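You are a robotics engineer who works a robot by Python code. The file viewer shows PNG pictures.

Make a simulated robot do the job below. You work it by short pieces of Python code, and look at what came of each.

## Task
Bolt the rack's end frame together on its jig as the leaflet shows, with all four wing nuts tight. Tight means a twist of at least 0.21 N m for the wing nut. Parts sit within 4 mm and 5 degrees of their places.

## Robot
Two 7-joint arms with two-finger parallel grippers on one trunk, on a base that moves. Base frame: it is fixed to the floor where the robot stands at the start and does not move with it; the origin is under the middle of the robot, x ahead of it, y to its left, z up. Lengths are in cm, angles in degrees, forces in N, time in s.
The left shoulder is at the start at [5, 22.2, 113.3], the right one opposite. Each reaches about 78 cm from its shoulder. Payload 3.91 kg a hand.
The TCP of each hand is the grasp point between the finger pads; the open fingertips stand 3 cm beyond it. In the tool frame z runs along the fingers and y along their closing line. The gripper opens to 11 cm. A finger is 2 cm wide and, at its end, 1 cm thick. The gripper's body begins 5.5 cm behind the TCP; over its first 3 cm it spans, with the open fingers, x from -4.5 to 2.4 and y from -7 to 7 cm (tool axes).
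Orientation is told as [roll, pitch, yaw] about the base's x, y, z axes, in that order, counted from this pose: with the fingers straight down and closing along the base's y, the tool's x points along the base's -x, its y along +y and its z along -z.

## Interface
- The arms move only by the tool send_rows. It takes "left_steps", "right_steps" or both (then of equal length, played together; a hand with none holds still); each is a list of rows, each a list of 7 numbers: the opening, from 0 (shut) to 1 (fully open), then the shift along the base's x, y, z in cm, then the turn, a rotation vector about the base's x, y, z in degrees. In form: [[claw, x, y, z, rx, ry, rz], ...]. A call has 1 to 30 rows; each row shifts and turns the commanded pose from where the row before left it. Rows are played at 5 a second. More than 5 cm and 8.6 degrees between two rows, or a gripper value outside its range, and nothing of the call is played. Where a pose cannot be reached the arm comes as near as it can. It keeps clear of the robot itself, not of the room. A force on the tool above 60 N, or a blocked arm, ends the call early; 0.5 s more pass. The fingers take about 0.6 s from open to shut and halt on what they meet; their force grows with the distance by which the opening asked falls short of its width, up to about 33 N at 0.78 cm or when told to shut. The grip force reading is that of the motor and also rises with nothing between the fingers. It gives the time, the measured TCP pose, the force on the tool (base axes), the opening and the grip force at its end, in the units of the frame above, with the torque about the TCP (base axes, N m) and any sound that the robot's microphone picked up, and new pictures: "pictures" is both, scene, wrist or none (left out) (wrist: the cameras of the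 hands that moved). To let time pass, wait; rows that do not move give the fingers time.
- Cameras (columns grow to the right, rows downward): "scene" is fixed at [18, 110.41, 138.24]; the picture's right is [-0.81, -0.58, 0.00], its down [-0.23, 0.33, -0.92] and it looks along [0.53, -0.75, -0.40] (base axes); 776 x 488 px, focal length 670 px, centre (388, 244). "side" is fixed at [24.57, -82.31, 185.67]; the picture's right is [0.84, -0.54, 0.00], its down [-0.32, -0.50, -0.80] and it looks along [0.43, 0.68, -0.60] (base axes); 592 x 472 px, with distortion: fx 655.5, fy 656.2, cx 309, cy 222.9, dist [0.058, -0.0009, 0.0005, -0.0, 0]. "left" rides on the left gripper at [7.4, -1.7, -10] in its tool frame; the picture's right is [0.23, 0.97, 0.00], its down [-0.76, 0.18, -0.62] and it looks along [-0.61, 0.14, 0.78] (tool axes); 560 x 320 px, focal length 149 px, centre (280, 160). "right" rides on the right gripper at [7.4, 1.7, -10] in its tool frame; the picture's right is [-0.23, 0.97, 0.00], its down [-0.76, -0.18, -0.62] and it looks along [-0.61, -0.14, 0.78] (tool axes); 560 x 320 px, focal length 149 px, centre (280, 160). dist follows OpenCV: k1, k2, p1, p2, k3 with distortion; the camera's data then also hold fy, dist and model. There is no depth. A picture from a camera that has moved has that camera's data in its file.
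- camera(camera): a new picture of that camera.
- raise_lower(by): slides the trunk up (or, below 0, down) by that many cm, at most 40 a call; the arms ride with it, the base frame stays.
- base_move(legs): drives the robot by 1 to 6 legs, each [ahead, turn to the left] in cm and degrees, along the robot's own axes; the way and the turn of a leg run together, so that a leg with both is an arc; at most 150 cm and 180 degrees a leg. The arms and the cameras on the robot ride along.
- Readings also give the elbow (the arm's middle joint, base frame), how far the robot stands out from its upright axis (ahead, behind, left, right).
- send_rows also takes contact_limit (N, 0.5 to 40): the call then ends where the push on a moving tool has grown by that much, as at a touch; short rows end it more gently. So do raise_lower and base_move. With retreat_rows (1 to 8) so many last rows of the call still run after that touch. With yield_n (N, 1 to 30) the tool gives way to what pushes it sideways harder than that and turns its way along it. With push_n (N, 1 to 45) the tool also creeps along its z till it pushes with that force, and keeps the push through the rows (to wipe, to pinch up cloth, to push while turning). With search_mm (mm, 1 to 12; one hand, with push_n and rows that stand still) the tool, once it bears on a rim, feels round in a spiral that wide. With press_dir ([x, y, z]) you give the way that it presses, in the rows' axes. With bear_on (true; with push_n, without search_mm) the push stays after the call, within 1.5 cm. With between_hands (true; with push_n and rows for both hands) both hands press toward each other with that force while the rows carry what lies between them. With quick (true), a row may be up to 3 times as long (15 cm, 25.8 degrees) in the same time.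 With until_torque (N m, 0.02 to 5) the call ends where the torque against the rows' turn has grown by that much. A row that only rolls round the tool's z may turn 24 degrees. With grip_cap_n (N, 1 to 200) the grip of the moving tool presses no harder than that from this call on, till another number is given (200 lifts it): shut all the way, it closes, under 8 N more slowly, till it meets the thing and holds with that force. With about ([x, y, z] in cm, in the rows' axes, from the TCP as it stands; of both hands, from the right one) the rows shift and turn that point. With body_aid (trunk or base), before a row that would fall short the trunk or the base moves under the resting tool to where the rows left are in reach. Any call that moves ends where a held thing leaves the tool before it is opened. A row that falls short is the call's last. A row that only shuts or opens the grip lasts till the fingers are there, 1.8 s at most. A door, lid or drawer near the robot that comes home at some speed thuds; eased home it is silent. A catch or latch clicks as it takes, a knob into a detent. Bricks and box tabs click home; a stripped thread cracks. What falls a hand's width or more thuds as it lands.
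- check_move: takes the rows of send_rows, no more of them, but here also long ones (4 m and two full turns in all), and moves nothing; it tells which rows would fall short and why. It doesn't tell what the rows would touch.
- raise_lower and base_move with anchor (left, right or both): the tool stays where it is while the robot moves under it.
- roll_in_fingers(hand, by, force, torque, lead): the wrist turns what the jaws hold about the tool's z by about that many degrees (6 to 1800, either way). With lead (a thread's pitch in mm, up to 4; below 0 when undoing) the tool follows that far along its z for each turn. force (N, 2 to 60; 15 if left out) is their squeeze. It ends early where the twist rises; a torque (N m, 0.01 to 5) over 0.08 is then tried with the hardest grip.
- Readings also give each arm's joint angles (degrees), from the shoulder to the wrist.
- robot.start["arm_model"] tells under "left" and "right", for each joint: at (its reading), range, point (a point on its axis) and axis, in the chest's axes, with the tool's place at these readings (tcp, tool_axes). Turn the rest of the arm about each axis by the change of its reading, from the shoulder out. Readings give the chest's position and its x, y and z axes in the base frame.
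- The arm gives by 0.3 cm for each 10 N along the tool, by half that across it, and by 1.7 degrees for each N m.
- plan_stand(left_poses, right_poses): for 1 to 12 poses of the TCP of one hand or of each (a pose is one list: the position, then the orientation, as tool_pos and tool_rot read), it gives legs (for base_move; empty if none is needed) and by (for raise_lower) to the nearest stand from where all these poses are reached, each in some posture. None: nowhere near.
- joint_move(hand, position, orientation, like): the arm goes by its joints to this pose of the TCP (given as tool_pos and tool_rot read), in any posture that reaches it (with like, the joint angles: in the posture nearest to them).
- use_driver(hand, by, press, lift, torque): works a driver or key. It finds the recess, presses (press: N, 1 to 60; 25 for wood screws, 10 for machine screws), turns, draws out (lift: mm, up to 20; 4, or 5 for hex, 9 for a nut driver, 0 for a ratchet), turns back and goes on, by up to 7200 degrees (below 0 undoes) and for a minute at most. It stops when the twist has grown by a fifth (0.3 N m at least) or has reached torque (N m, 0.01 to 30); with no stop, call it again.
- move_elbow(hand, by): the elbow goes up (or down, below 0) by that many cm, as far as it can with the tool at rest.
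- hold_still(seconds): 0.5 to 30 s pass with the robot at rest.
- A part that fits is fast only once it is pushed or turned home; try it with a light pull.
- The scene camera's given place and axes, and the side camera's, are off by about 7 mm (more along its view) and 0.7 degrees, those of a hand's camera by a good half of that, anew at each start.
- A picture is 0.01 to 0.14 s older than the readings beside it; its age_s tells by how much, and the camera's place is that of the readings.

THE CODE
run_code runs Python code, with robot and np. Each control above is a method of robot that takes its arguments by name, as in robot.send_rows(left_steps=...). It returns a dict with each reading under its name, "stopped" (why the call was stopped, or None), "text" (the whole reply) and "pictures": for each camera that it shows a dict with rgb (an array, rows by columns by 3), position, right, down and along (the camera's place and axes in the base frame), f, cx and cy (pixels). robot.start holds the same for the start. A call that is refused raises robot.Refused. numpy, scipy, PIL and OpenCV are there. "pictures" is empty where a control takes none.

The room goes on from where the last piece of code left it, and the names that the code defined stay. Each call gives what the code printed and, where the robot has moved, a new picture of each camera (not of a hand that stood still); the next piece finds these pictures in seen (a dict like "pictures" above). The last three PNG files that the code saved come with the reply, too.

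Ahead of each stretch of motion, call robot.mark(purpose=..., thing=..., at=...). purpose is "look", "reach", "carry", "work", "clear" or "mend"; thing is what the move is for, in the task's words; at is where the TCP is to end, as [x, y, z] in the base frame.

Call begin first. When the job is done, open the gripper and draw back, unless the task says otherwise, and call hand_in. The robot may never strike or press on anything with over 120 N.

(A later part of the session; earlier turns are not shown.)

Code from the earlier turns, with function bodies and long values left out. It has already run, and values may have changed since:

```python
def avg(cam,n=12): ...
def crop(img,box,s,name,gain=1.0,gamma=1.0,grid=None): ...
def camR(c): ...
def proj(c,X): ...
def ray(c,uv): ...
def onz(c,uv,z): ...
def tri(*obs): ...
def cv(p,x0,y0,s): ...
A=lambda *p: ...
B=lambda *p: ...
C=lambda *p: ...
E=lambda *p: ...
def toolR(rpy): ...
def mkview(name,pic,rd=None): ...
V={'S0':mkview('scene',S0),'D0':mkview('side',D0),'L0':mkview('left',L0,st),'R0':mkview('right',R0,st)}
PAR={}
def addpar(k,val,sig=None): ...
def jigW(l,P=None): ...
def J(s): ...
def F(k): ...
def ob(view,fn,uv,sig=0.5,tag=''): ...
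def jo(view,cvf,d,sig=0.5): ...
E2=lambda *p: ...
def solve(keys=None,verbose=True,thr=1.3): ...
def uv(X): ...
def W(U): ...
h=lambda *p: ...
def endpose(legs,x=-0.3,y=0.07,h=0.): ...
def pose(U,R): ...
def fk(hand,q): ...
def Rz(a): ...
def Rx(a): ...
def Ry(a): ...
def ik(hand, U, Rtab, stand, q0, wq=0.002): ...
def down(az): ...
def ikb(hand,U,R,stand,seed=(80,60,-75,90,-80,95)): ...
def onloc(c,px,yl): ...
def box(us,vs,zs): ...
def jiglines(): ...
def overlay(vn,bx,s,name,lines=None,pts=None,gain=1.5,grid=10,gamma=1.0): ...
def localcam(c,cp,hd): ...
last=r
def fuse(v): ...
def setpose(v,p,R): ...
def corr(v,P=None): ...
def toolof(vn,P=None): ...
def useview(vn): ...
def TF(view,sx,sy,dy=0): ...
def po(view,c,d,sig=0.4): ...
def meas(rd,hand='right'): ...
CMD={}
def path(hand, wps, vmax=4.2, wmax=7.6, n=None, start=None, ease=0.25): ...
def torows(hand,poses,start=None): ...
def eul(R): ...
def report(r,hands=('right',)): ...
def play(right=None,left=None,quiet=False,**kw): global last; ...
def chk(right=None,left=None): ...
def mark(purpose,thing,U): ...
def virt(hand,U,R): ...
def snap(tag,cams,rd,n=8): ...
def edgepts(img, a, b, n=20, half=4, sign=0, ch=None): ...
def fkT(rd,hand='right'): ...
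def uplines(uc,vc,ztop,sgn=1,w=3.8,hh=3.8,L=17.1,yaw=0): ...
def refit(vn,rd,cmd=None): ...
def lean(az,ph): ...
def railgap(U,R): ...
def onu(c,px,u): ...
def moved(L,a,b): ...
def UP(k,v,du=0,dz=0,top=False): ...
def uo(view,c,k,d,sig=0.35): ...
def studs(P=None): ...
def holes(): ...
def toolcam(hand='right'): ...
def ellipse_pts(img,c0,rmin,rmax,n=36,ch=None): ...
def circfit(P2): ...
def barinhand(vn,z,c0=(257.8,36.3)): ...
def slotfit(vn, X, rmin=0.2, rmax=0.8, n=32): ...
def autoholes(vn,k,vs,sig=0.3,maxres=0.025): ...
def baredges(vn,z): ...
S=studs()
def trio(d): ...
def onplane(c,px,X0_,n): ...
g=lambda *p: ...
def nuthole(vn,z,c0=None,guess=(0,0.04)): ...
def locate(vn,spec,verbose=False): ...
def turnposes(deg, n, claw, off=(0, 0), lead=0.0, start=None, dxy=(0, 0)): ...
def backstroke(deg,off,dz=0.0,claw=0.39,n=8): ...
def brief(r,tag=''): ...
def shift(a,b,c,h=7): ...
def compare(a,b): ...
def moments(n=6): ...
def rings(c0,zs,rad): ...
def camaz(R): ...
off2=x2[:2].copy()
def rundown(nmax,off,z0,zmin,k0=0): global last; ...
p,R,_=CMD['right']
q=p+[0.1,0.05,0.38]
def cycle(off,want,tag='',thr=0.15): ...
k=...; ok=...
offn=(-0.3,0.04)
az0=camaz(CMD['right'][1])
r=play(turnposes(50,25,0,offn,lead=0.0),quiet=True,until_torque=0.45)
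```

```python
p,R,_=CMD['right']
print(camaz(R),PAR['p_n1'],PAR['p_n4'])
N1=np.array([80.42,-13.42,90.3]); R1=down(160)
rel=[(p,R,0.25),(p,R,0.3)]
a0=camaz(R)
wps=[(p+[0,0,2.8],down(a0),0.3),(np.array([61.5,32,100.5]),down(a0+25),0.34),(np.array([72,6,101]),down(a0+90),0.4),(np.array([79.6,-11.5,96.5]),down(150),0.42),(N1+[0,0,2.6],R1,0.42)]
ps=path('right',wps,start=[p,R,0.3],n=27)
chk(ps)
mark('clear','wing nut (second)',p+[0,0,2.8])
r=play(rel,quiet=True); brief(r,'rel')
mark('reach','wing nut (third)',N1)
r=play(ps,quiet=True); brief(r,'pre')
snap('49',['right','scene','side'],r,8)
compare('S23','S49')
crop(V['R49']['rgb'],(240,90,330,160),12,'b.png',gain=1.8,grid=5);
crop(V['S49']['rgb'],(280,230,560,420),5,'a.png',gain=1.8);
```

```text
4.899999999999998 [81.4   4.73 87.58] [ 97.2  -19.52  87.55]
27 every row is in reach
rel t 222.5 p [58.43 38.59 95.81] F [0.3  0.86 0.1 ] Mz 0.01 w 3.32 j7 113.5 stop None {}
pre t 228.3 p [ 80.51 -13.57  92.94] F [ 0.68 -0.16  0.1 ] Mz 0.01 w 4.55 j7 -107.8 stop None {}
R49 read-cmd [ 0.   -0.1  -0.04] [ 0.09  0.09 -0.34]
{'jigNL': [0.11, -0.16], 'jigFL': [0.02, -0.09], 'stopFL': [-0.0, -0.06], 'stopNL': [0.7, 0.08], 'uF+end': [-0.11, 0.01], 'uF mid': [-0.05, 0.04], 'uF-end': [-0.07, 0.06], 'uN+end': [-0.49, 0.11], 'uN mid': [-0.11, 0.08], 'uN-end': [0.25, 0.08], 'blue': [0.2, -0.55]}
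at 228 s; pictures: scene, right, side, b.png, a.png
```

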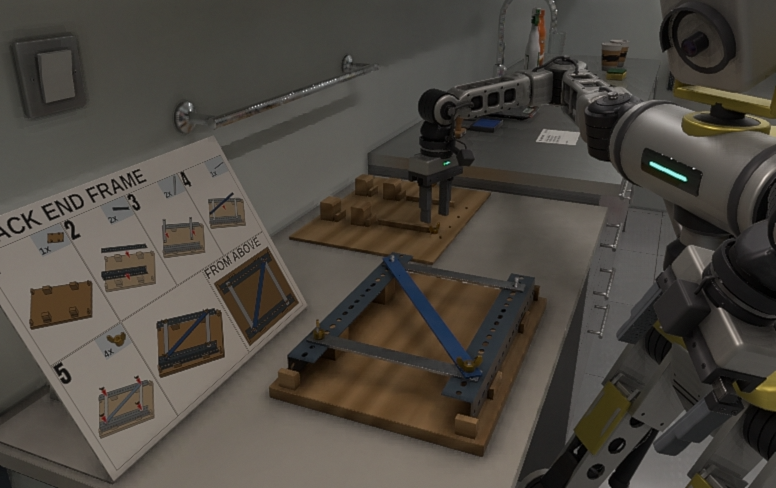

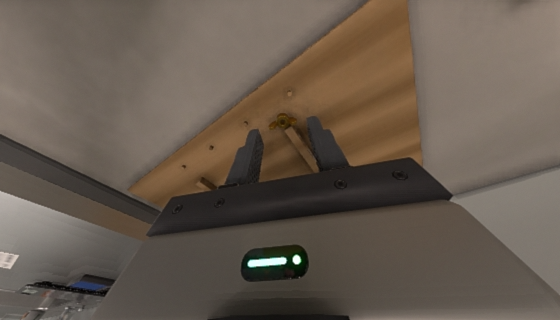

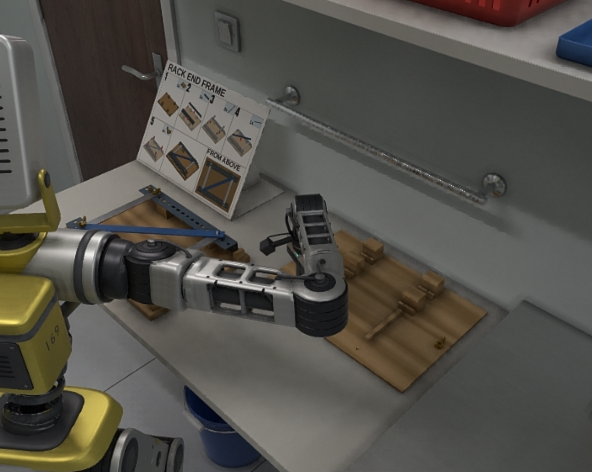

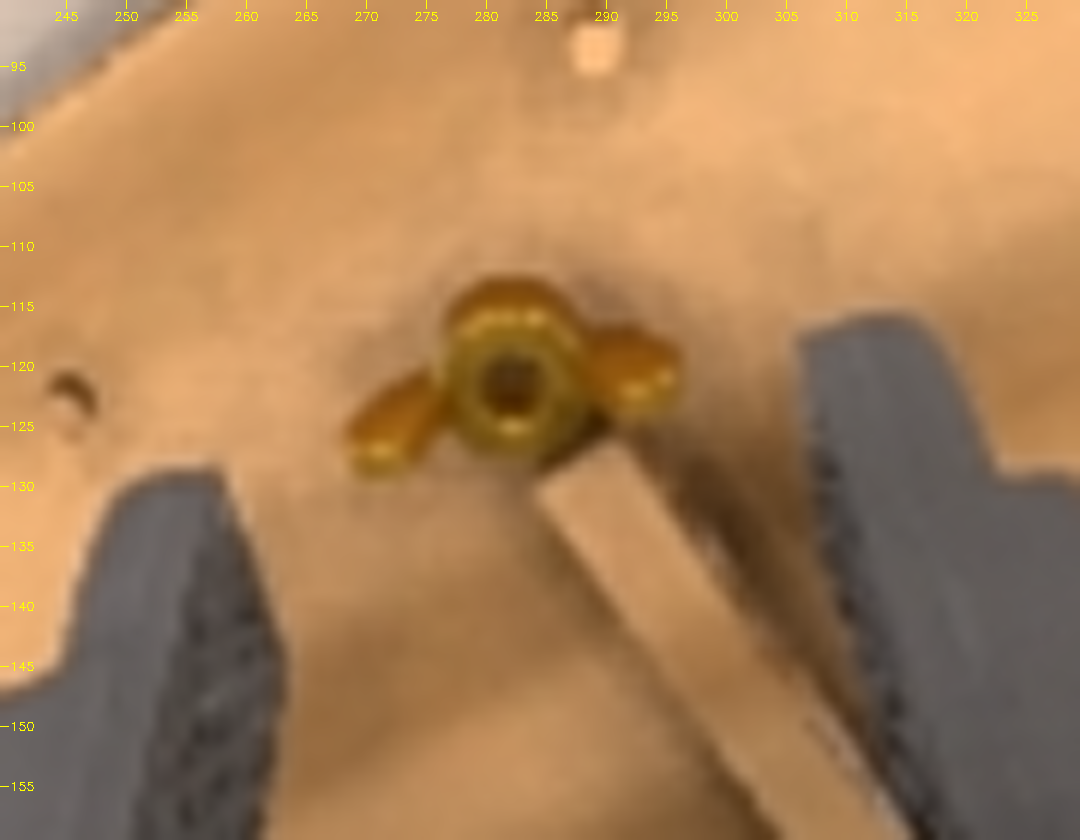

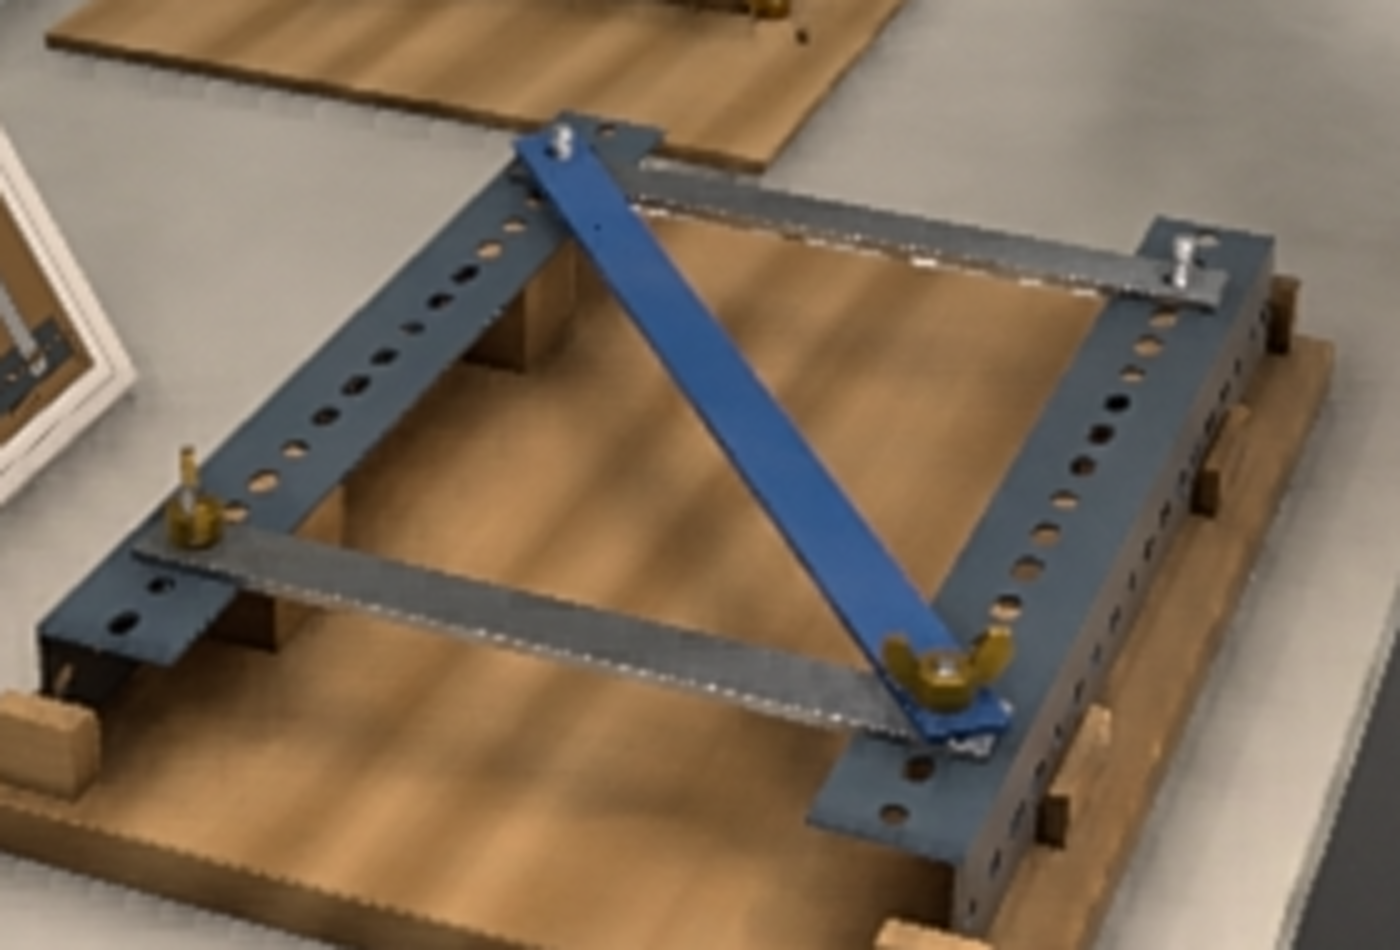

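```python
x=nuthole('R49',5.36)
tc=toolcam()
a=onz(tc,(270.5,127.0),4.65); b=onz(tc,(293.6,121.3),4.65)
print(a,b,(a+b)/2,np.degrees(np.arctan2(b[0]-a[0],b[1]-a[1])))
a=onz(tc,(268.2,126.0),4.85); b=onz(tc,(296.2,119.6),4.85)
print(a,b,(a+b)/2,np.degrees(np.arctan2(b[0]-a[0],b[1]-a[1])))
for px in [(284.3,130.2),(291.3,126.0)]: print('rest',onz(tc,px,92.94-88.03))
for px in [(245.3,123.5),(289.2,93.5)]: print('peg',onz(tc,px,92.94-87.1))
for px in [(257.8,129),(306.3,117.2)]: print('finger',onz(tc,px,2.92))
```

```text
R49 nut hole in tool [-0.049, -0.066, 0.295] 0.012 [282.12 121.62]
[-0.04 -1.38  4.65] [0.02 1.2  4.65] [-0.01 -0.09  4.65] 1.3792721492814375
[ 0.04 -1.63  4.85] [0.05 1.5  4.85] [ 0.05 -0.07  4.85] 0.2394654731439071
rest [-0.91 -0.02  4.91]
rest [-0.59  0.85  4.91]
peg [ 0.51 -4.32  5.84]
peg [2.56 1.28 5.84]
finger [ 0.86 -2.33  2.92]
finger [0.95 2.42 2.92]
at 228 s; pictures: none, as the robot has not moved
```

```python
G=CMD['right'][0]+R1@np.array([x[0]-0.0,x[1]-0.04,0]); G[2]=90.22
mark('reach','wing nut (third)',G)
ps=path('right',[(G,R1,0.40)],vmax=1.0,n=4)+[(G,R1,0.33),(G,R1,0.26),(G,R1,0.18),(G,R1,0.0)]
r=play(ps,quiet=True); brief(r,'grasp'); print(r['right_grip_force'])
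snap('50',['right','scene'],r,8)
zg=meas(r)[0][2]-87.58
x2=nuthole('R50',zg)
crop(V['R50']['rgb'],(240,100,330,170),12,'a.png',gain=1.8,grid=5);
crop(V['S50']['rgb'],(405,200,465,250),14,'b.png',gain=2.0,grid=5);
```

```text
grasp t 230.3 p [ 80.52 -13.42  90.19] F [0.04 0.2  0.2 ] Mz 0.0 w 3.07 j7 -107.7 stop None {}
32.3
R50 read-cmd [ 0.06  0.08 -0.02] [ 0.07  0.19 -0.35]
R50 nut hole in tool [0.045, 0.019, 0.297] 0.005 [283.17 132.76]
at 230 s; pictures: scene, right, side, a.png, b.png
```

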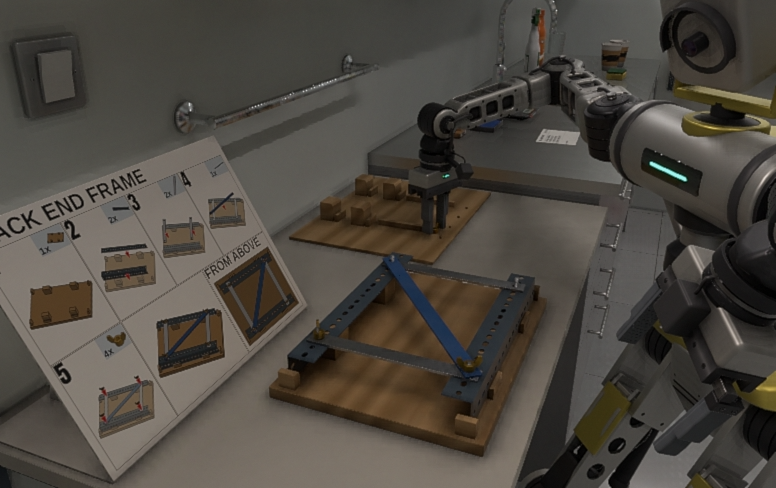

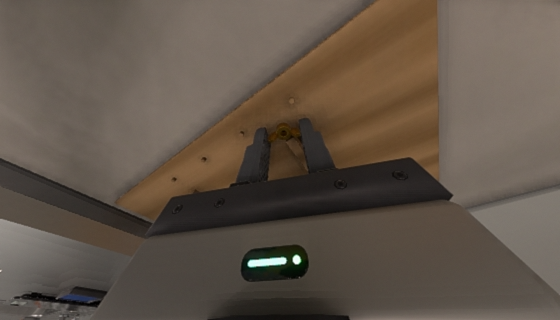

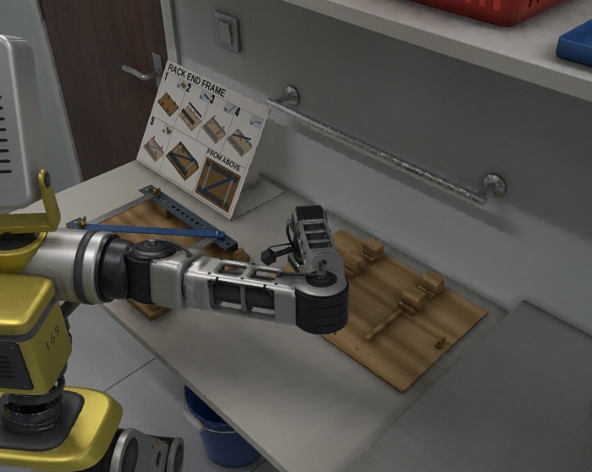

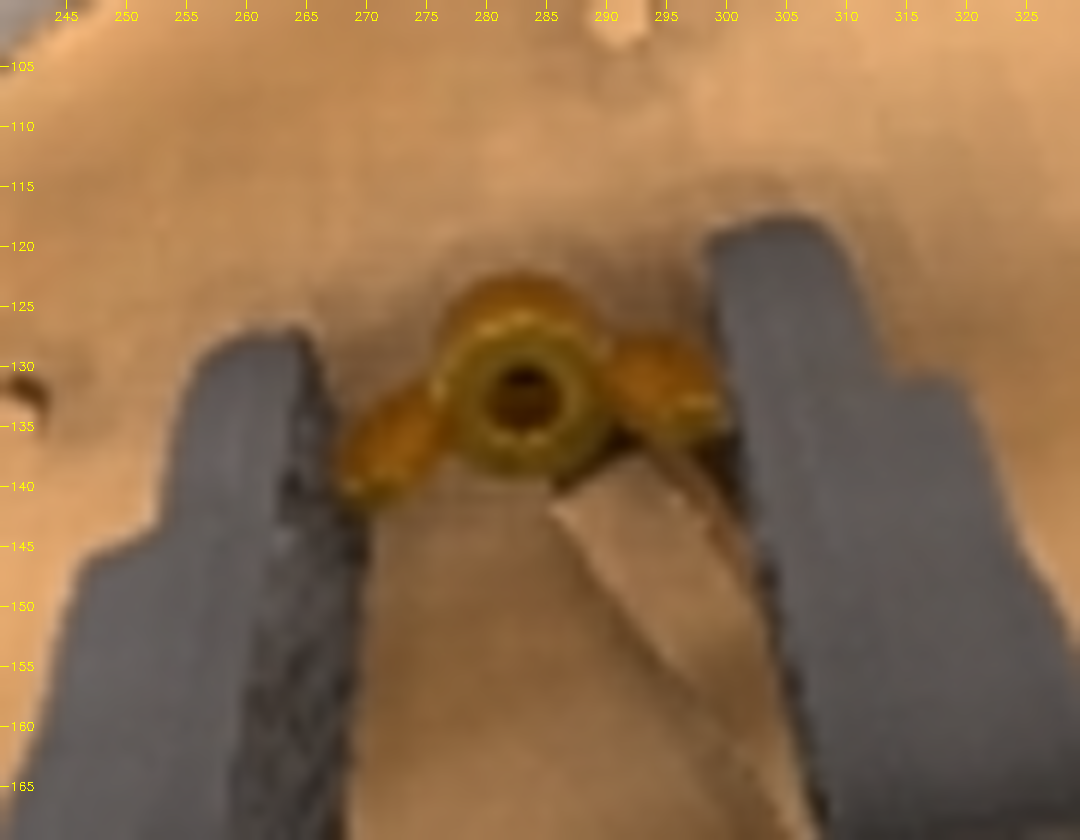

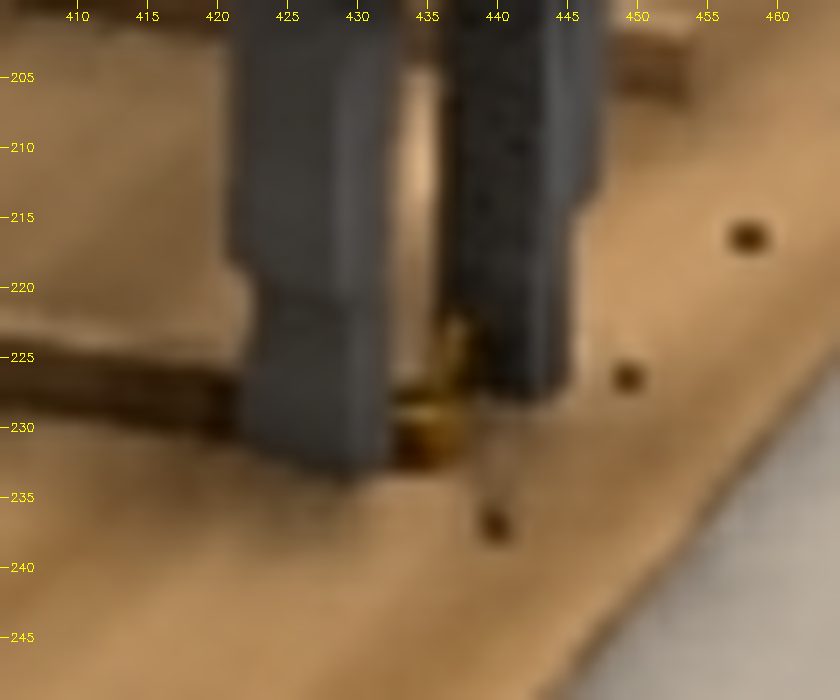

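```python
off3=x2[:2].copy(); zb3=zg+0.92
p0,R0_,_=CMD['right']
RE=down(249); HN=np.r_[S['FR'][:2],94.15+zb3]-RE@np.r_[off3,0]
wps=[(p0+[0,0,2.6],R0_,0),(np.array([80,-8,98]),down(182),0),(np.array([78.8,8,100.2]),down(232),0),(HN+[0,0,1.2],RE,0),(HN,RE,0)]
ps=path('right',wps,vmax=3.6,n=19)
chk(ps)
mark('carry','wing nut (third)',HN)
r=play(ps,quiet=True); brief(r,'hover')
snap('51',['right','scene'],r,8)
x3=nuthole('R51',zg)
overlay('R51',(150,0,450,190),4,'a.png',pts=holes(),gain=1.8);
crop(V['R51']['rgb'],(258,110,310,160),14,'b.png',gain=2.0,grid=5);
crop(V['S51']['rgb'],(367,225,417,275),14,'c.png',gain=2.0,grid=5);
```

```text
19 every row is in reach
hover t 234.4 p [78.47 13.96 97.69] F [ 0.43  0.11 -0.3 ] Mz -0.03 w 3.07 j7 -156.3 stop None {}
R51 read-cmd [0.1  0.11 0.06] [ 0.32 -0.22 -0.08]
R51 nut hole in tool [0.02, 0.016, 0.316] 0.012 [283.2  132.99]
at 234 s; pictures: scene, right, side, a.png, b.png, c.png
```

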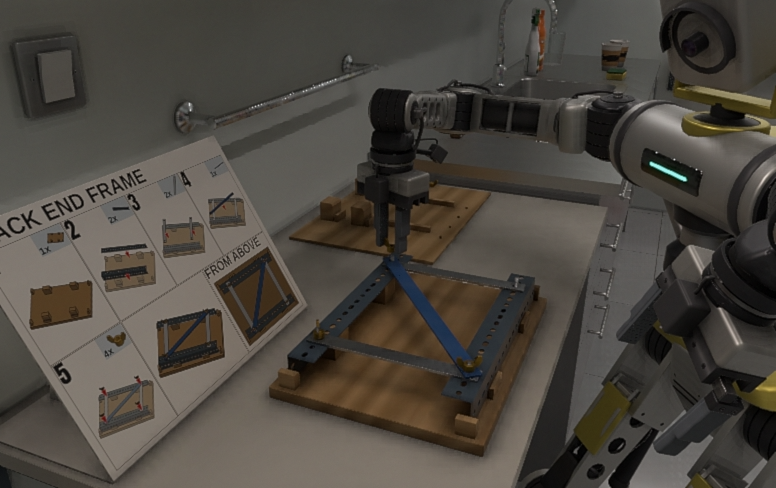

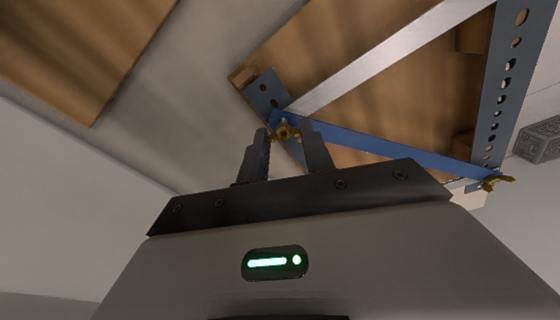

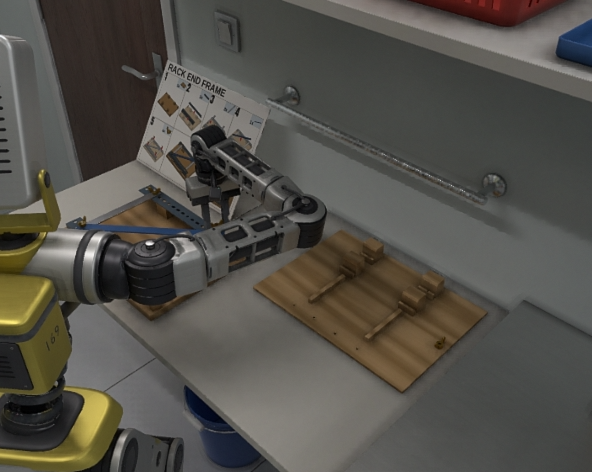

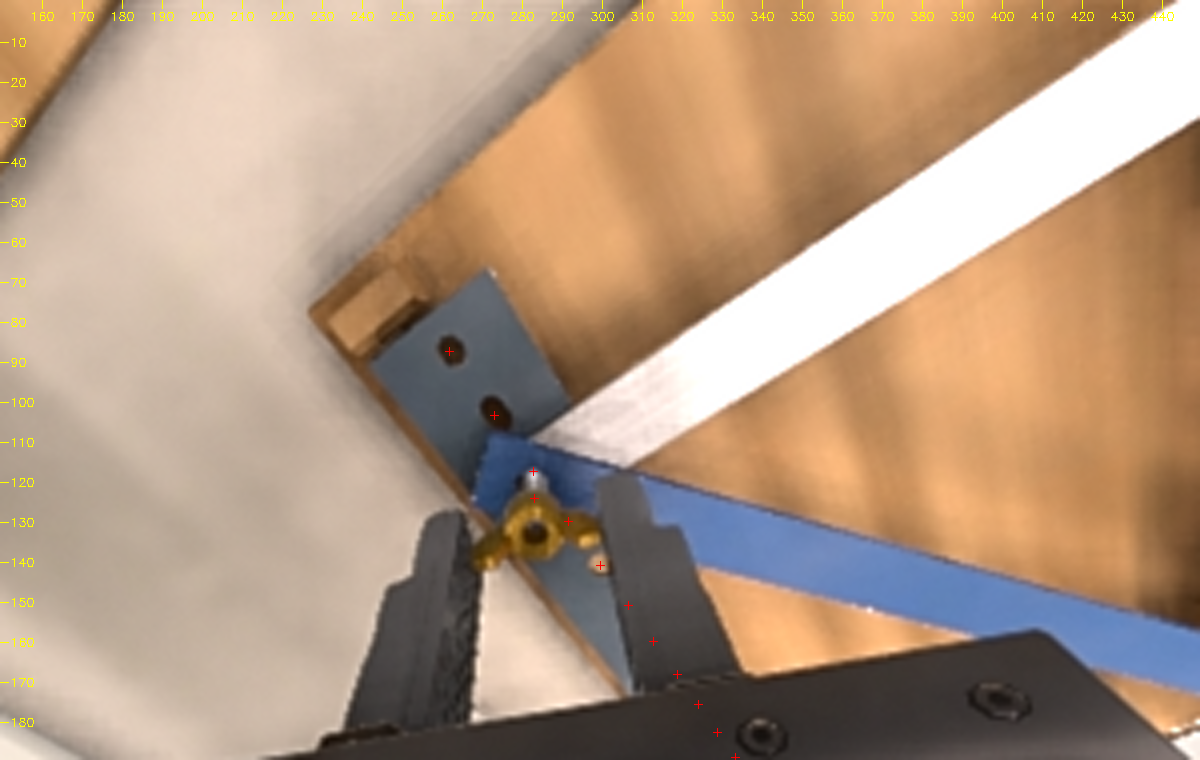

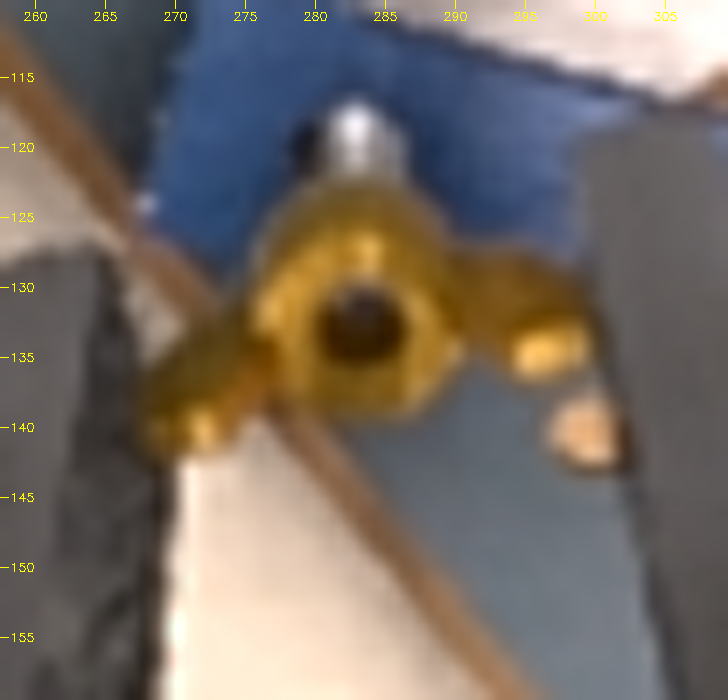

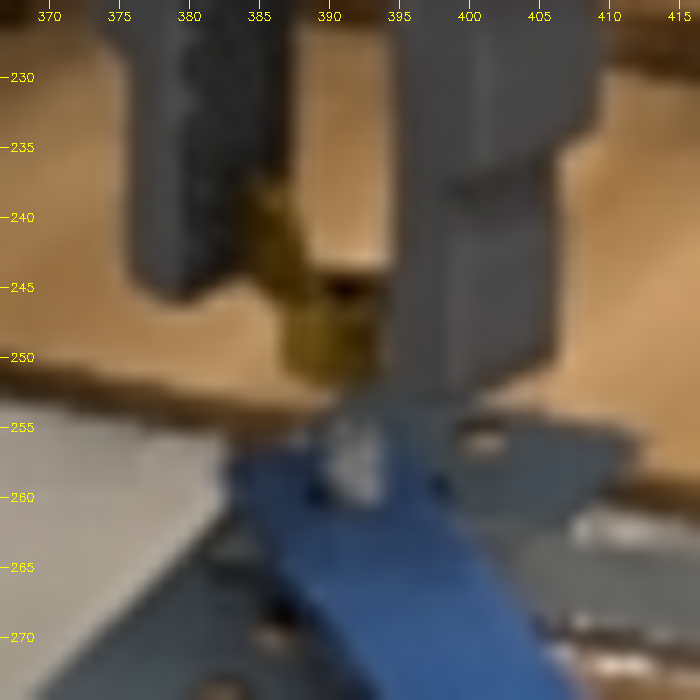

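```python
SPFR=[('uF',[-16.15,-14.25]),('uN',[-8.55,-6.65,-4.75,-2.85,-0.95,0.95])]
p,R=locate('R51',SPFR,verbose=True)
print(p,camaz(R),R[:,2])
for o in (off3,x3[:2]):
    print('nut axis',p+R@np.r_[o,zb3],'stud',S['FR'])
print(meas(r)[0],CMD['right'][0])
overlay('R51',(230,0,560,190),4,'a.png',pts=holes(),gain=1.8);
overlay('R51',(250,78,310,150),14,'b.png',pts=holes(),lines=rings(S['FR'],[92.58,93.58],0.3),gain=1.8,grid=5);
```

```text
R51 uF -16.15 [-0.06  0.03] 0.31 0.04 0.004 True
R51 uF -14.25 [-0.07  0.04] 0.32 0.18 0.007 True
R51 uN -8.55 [0.04 0.01] 0.34 0.2 0.01 True
R51 uN -6.65 [ 0.04 -0.01] 0.34 0.02 0.012 True
R51 uN -4.75 [ 0.03 -0.01] 0.32 0.18 0.009 True
R51 uN -2.85 [ 0.02 -0.05] 0.31 0.24 0.013 True
R51 uN -0.95 [ 0.04 -0.01] 0.31 0.18 0.012 True
R51 uN 0.95 [ 0.06 -0.03] 0.31 0.05 0.009 True
rms 0.15813452884798934

R51 slots used 8 ['rms 0.15813452884798934']
[78.49 13.93 97.8 ] -111.05933623131206 [ 0.    0.01 -1.  ]
nut axis [78.47 13.91 94.27] stud [78.31 13.83 93.58]
nut axis [78.48 13.94 94.27] stud [78.31 13.83 93.58]
[78.47 13.96 97.69] [78.34 13.86 97.68]
at 234 s; pictures: a.png, b.png
```

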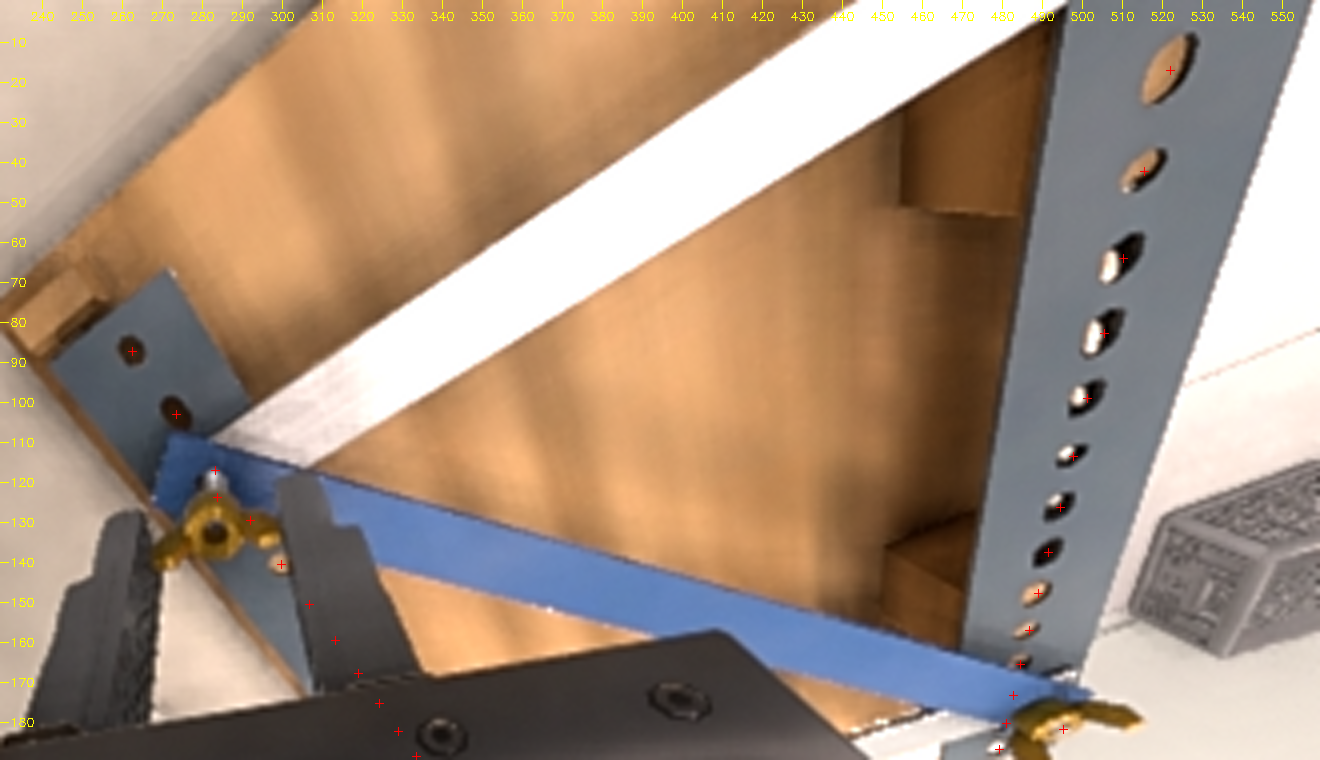

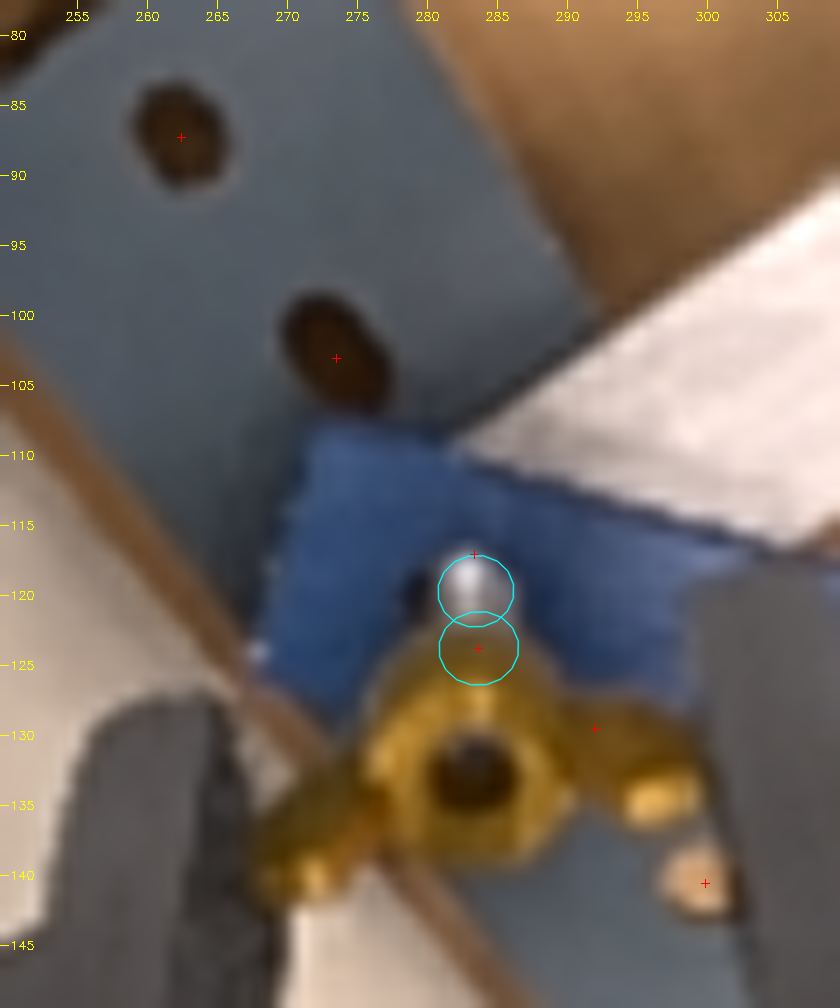

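```python
off3=(off3+x3[:2])/2
na=p+R@np.r_[off3,zb3]
T=CMD['right'][0]+np.r_[(S['FR']-na)[:2],-0.55]
mark('carry','wing nut (third)',T-[0,0,0.45])
r=play(path('right',[(T,RE,0)],n=2),quiet=True); brief(r,'tip')
snap('52',['right','scene'],r,8)
p,R=locate('R52',SPFR)
print(p,'nut axis',p+R@np.r_[off3,zb3],'stud',S['FR'])
overlay('R52',(250,78,310,150),12,'b.png',pts=holes(),lines=rings(S['FR'],[92.58,93.58],0.3),gain=1.8,grid=5);
crop(V['S52']['rgb'],(367,225,417,275),14,'c.png',gain=2.0,grid=5);
```

```text
tip t 235.2 p [78.34 13.78 97.13] F [ 0.17 -0.14 -1.3 ] Mz 0.03 w 3.07 j7 -156.2 stop None {}
R52 read-cmd [ 0.09 -0.01  0.  ] [ 0.15  0.23 -0.16]
R52 slots used 8 ['rms 0.17366377725420246']
[78.33 13.76 97.17] nut axis [78.29 13.74 93.64] stud [78.31 13.83 93.58]
at 235 s; pictures: scene, right, side, b.png, c.png
```

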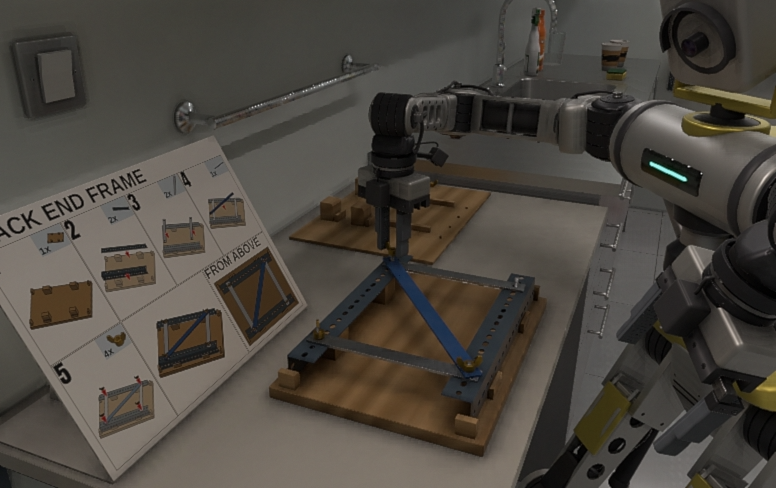

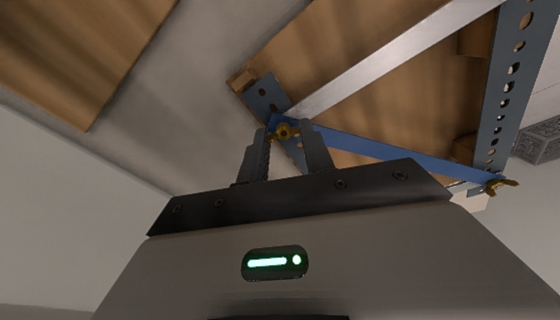

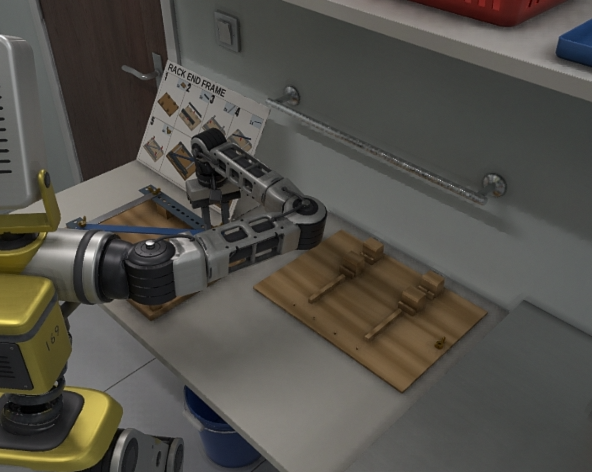

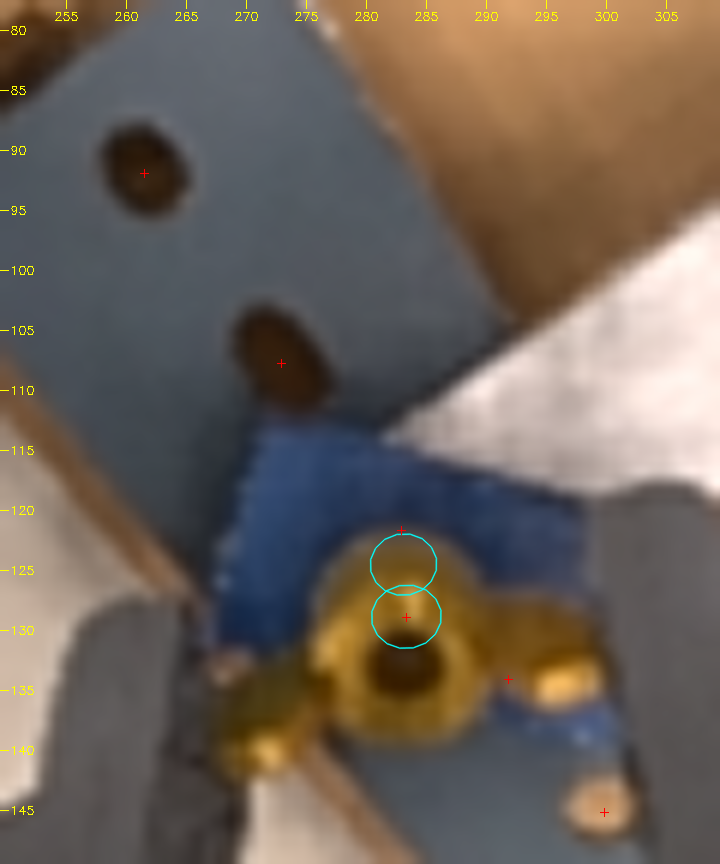

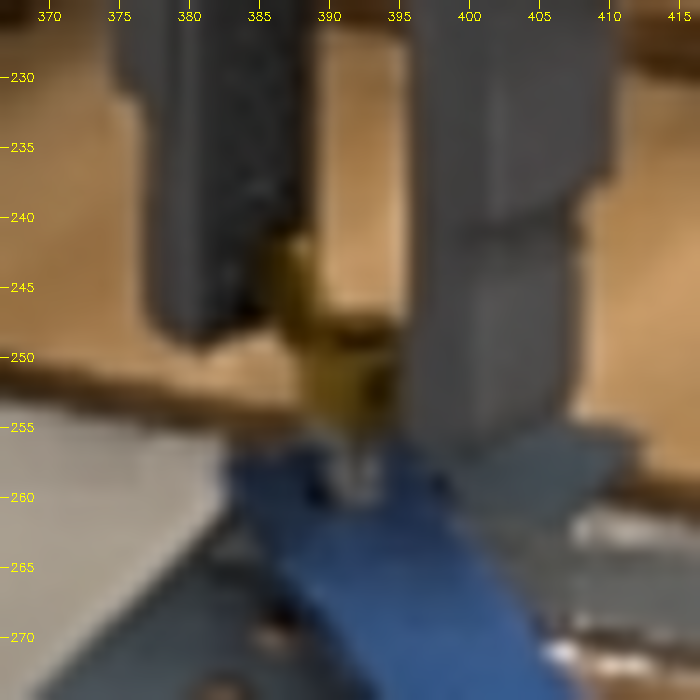

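```python
T=CMD['right'][0]+[0.015,0.07,-0.40]
r=play([(CMD['right'][0]+[0.015,0.07,-0.05],RE,0),(T,RE,0)],quiet=True); brief(r,'on')
snap('53',['right'],r,6)
x4=nuthole('R53',zg)
Fz=uv(r['right_wrist_force'])[2]
good=Fz<4 and np.linalg.norm(x4[:2]-off3)<0.15
print('good',good)
if good:
    mark('work','wing nut (third)',T-[0,0,0.4])
    r=play(turnposes(315,18,0,off3,0.0),quiet=True,push_n=4,until_torque=0.15); brief(r,'turn1')
snap('54',['right','scene'],r,6)
crop(V['R53']['rgb'],(258,110,310,160),12,'a.png',gain=2.0,grid=5);
crop(V['R54']['rgb'],(258,110,310,160),12,'b.png',gain=2.0,grid=5);
crop(V['S54']['rgb'],(367,225,417,275),12,'c.png',gain=2.0,grid=5);
```

```text
on t 236.1 p [78.31 13.88 96.81] F [-0.06  0.63 -0.9 ] Mz -0.03 w 3.07 j7 -156.3 stop None {}
R53 read-cmd [0.1  0.01 0.03] [ 0.14  0.2  -0.17]
R53 nut hole in tool [0.028, 0.013, 0.321] 0.009 [283.15 132.93]
good True
turn1 t 240.1 p [78.19 13.95 96.53] F [0.75 0.14 3.5 ] Mz 0.04 w 3.07 j7 158.9 stop None {}
R54 read-cmd [ 0.03  0.01 -0.25] [-0.3   0.03 -0.33]
at 240 s; pictures: scene, right, side, a.png, b.png, c.png
```

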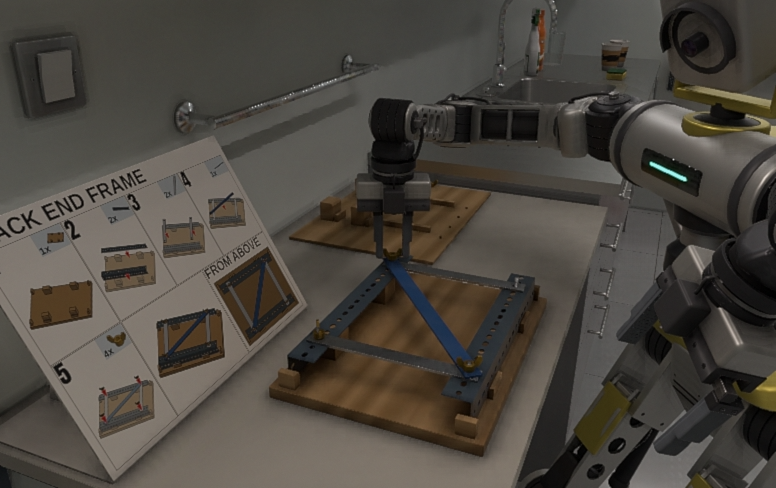

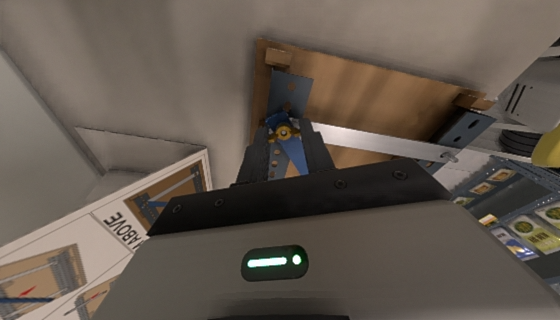

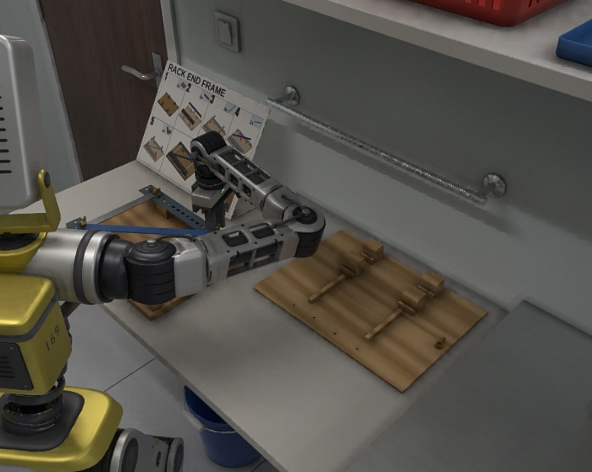

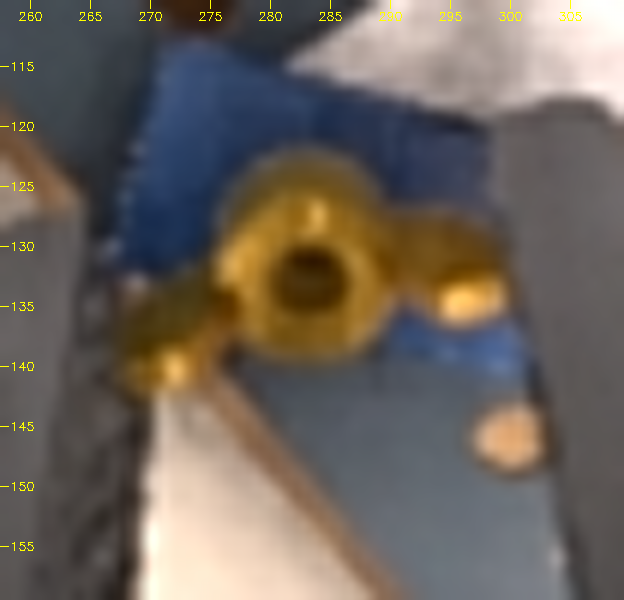

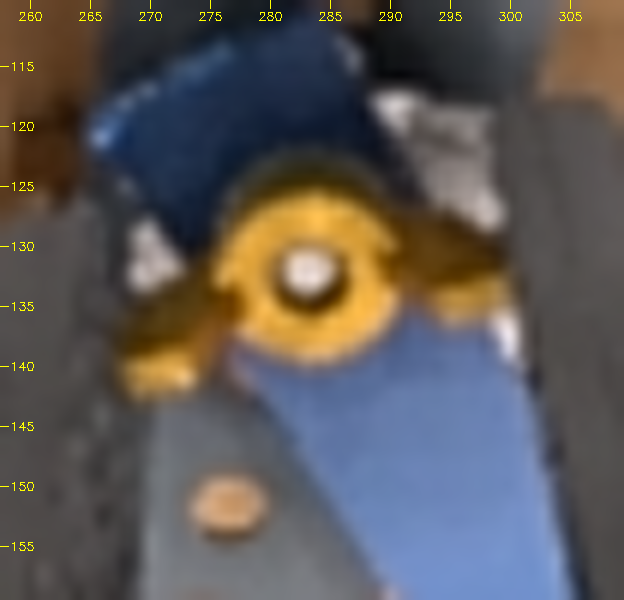

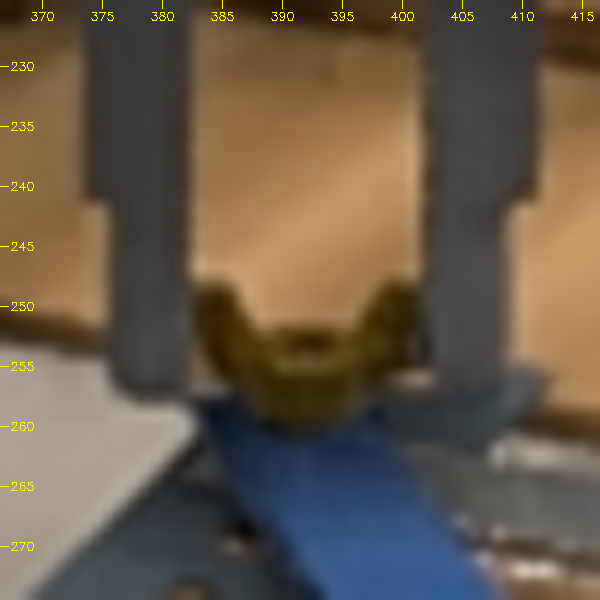

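```python
CMD['right'][0][2]=meas(r)[0][2]
offc=np.array([-0.02,0.03])
mark('work','wing nut (third)',np.r_[S['FR'][:2],96.0])
p,R,_=CMD['right']
ps=[(p,R,0.34),(p,R,0.39)]+turnposes(-270,12,0.39,offc,lead=-0.38*360/270*-1*-1,start=[p,R,0.39])
# lead sign: make the hand sink 0.38 cm over the way back
ps=ps[:2]+[(np.r_[q[:2],p[2]-0.38*(i+1)/12],Q,c) for i,(q,Q,c) in enumerate(ps[2:])]
q,Q,_=ps[-1]; ps+=[(q,Q,0),(q,Q,0)]
r=play(ps,quiet=True); brief(r,'back')
ok=not r['stopped'] and 1.25<r['right_grip_width']<1.5
if ok:
    r=play(turnposes(270,14,0,offc,lead=0.1),quiet=True,until_torque=0.15); brief(r,'turn')
snap('55',['right','scene'],r,6)
crop(V['R55']['rgb'],(258,110,310,160),12,'b.png',gain=2.0,grid=5);
crop(V['S55']['rgb'],(367,225,417,275),12,'c.png',gain=2.0,grid=5);
```

```text
back t 244.7 p [78.28 13.77 95.95] F [-0.79 -0.33  0.4 ] Mz 0.05 w 1.38 j7 -111.4 stop None {}
turn t 247.9 p [78.33 13.84 95.9 ] F [ 0.62 -2.7   0.1 ] Mz 0.03 w 1.38 j7 158.7 stop None {}
R55 read-cmd [ 0.13 -0.06 -0.25] [-0.33 -0.08 -0.31]
at 248 s; pictures: scene, right, side, b.png, c.png
```

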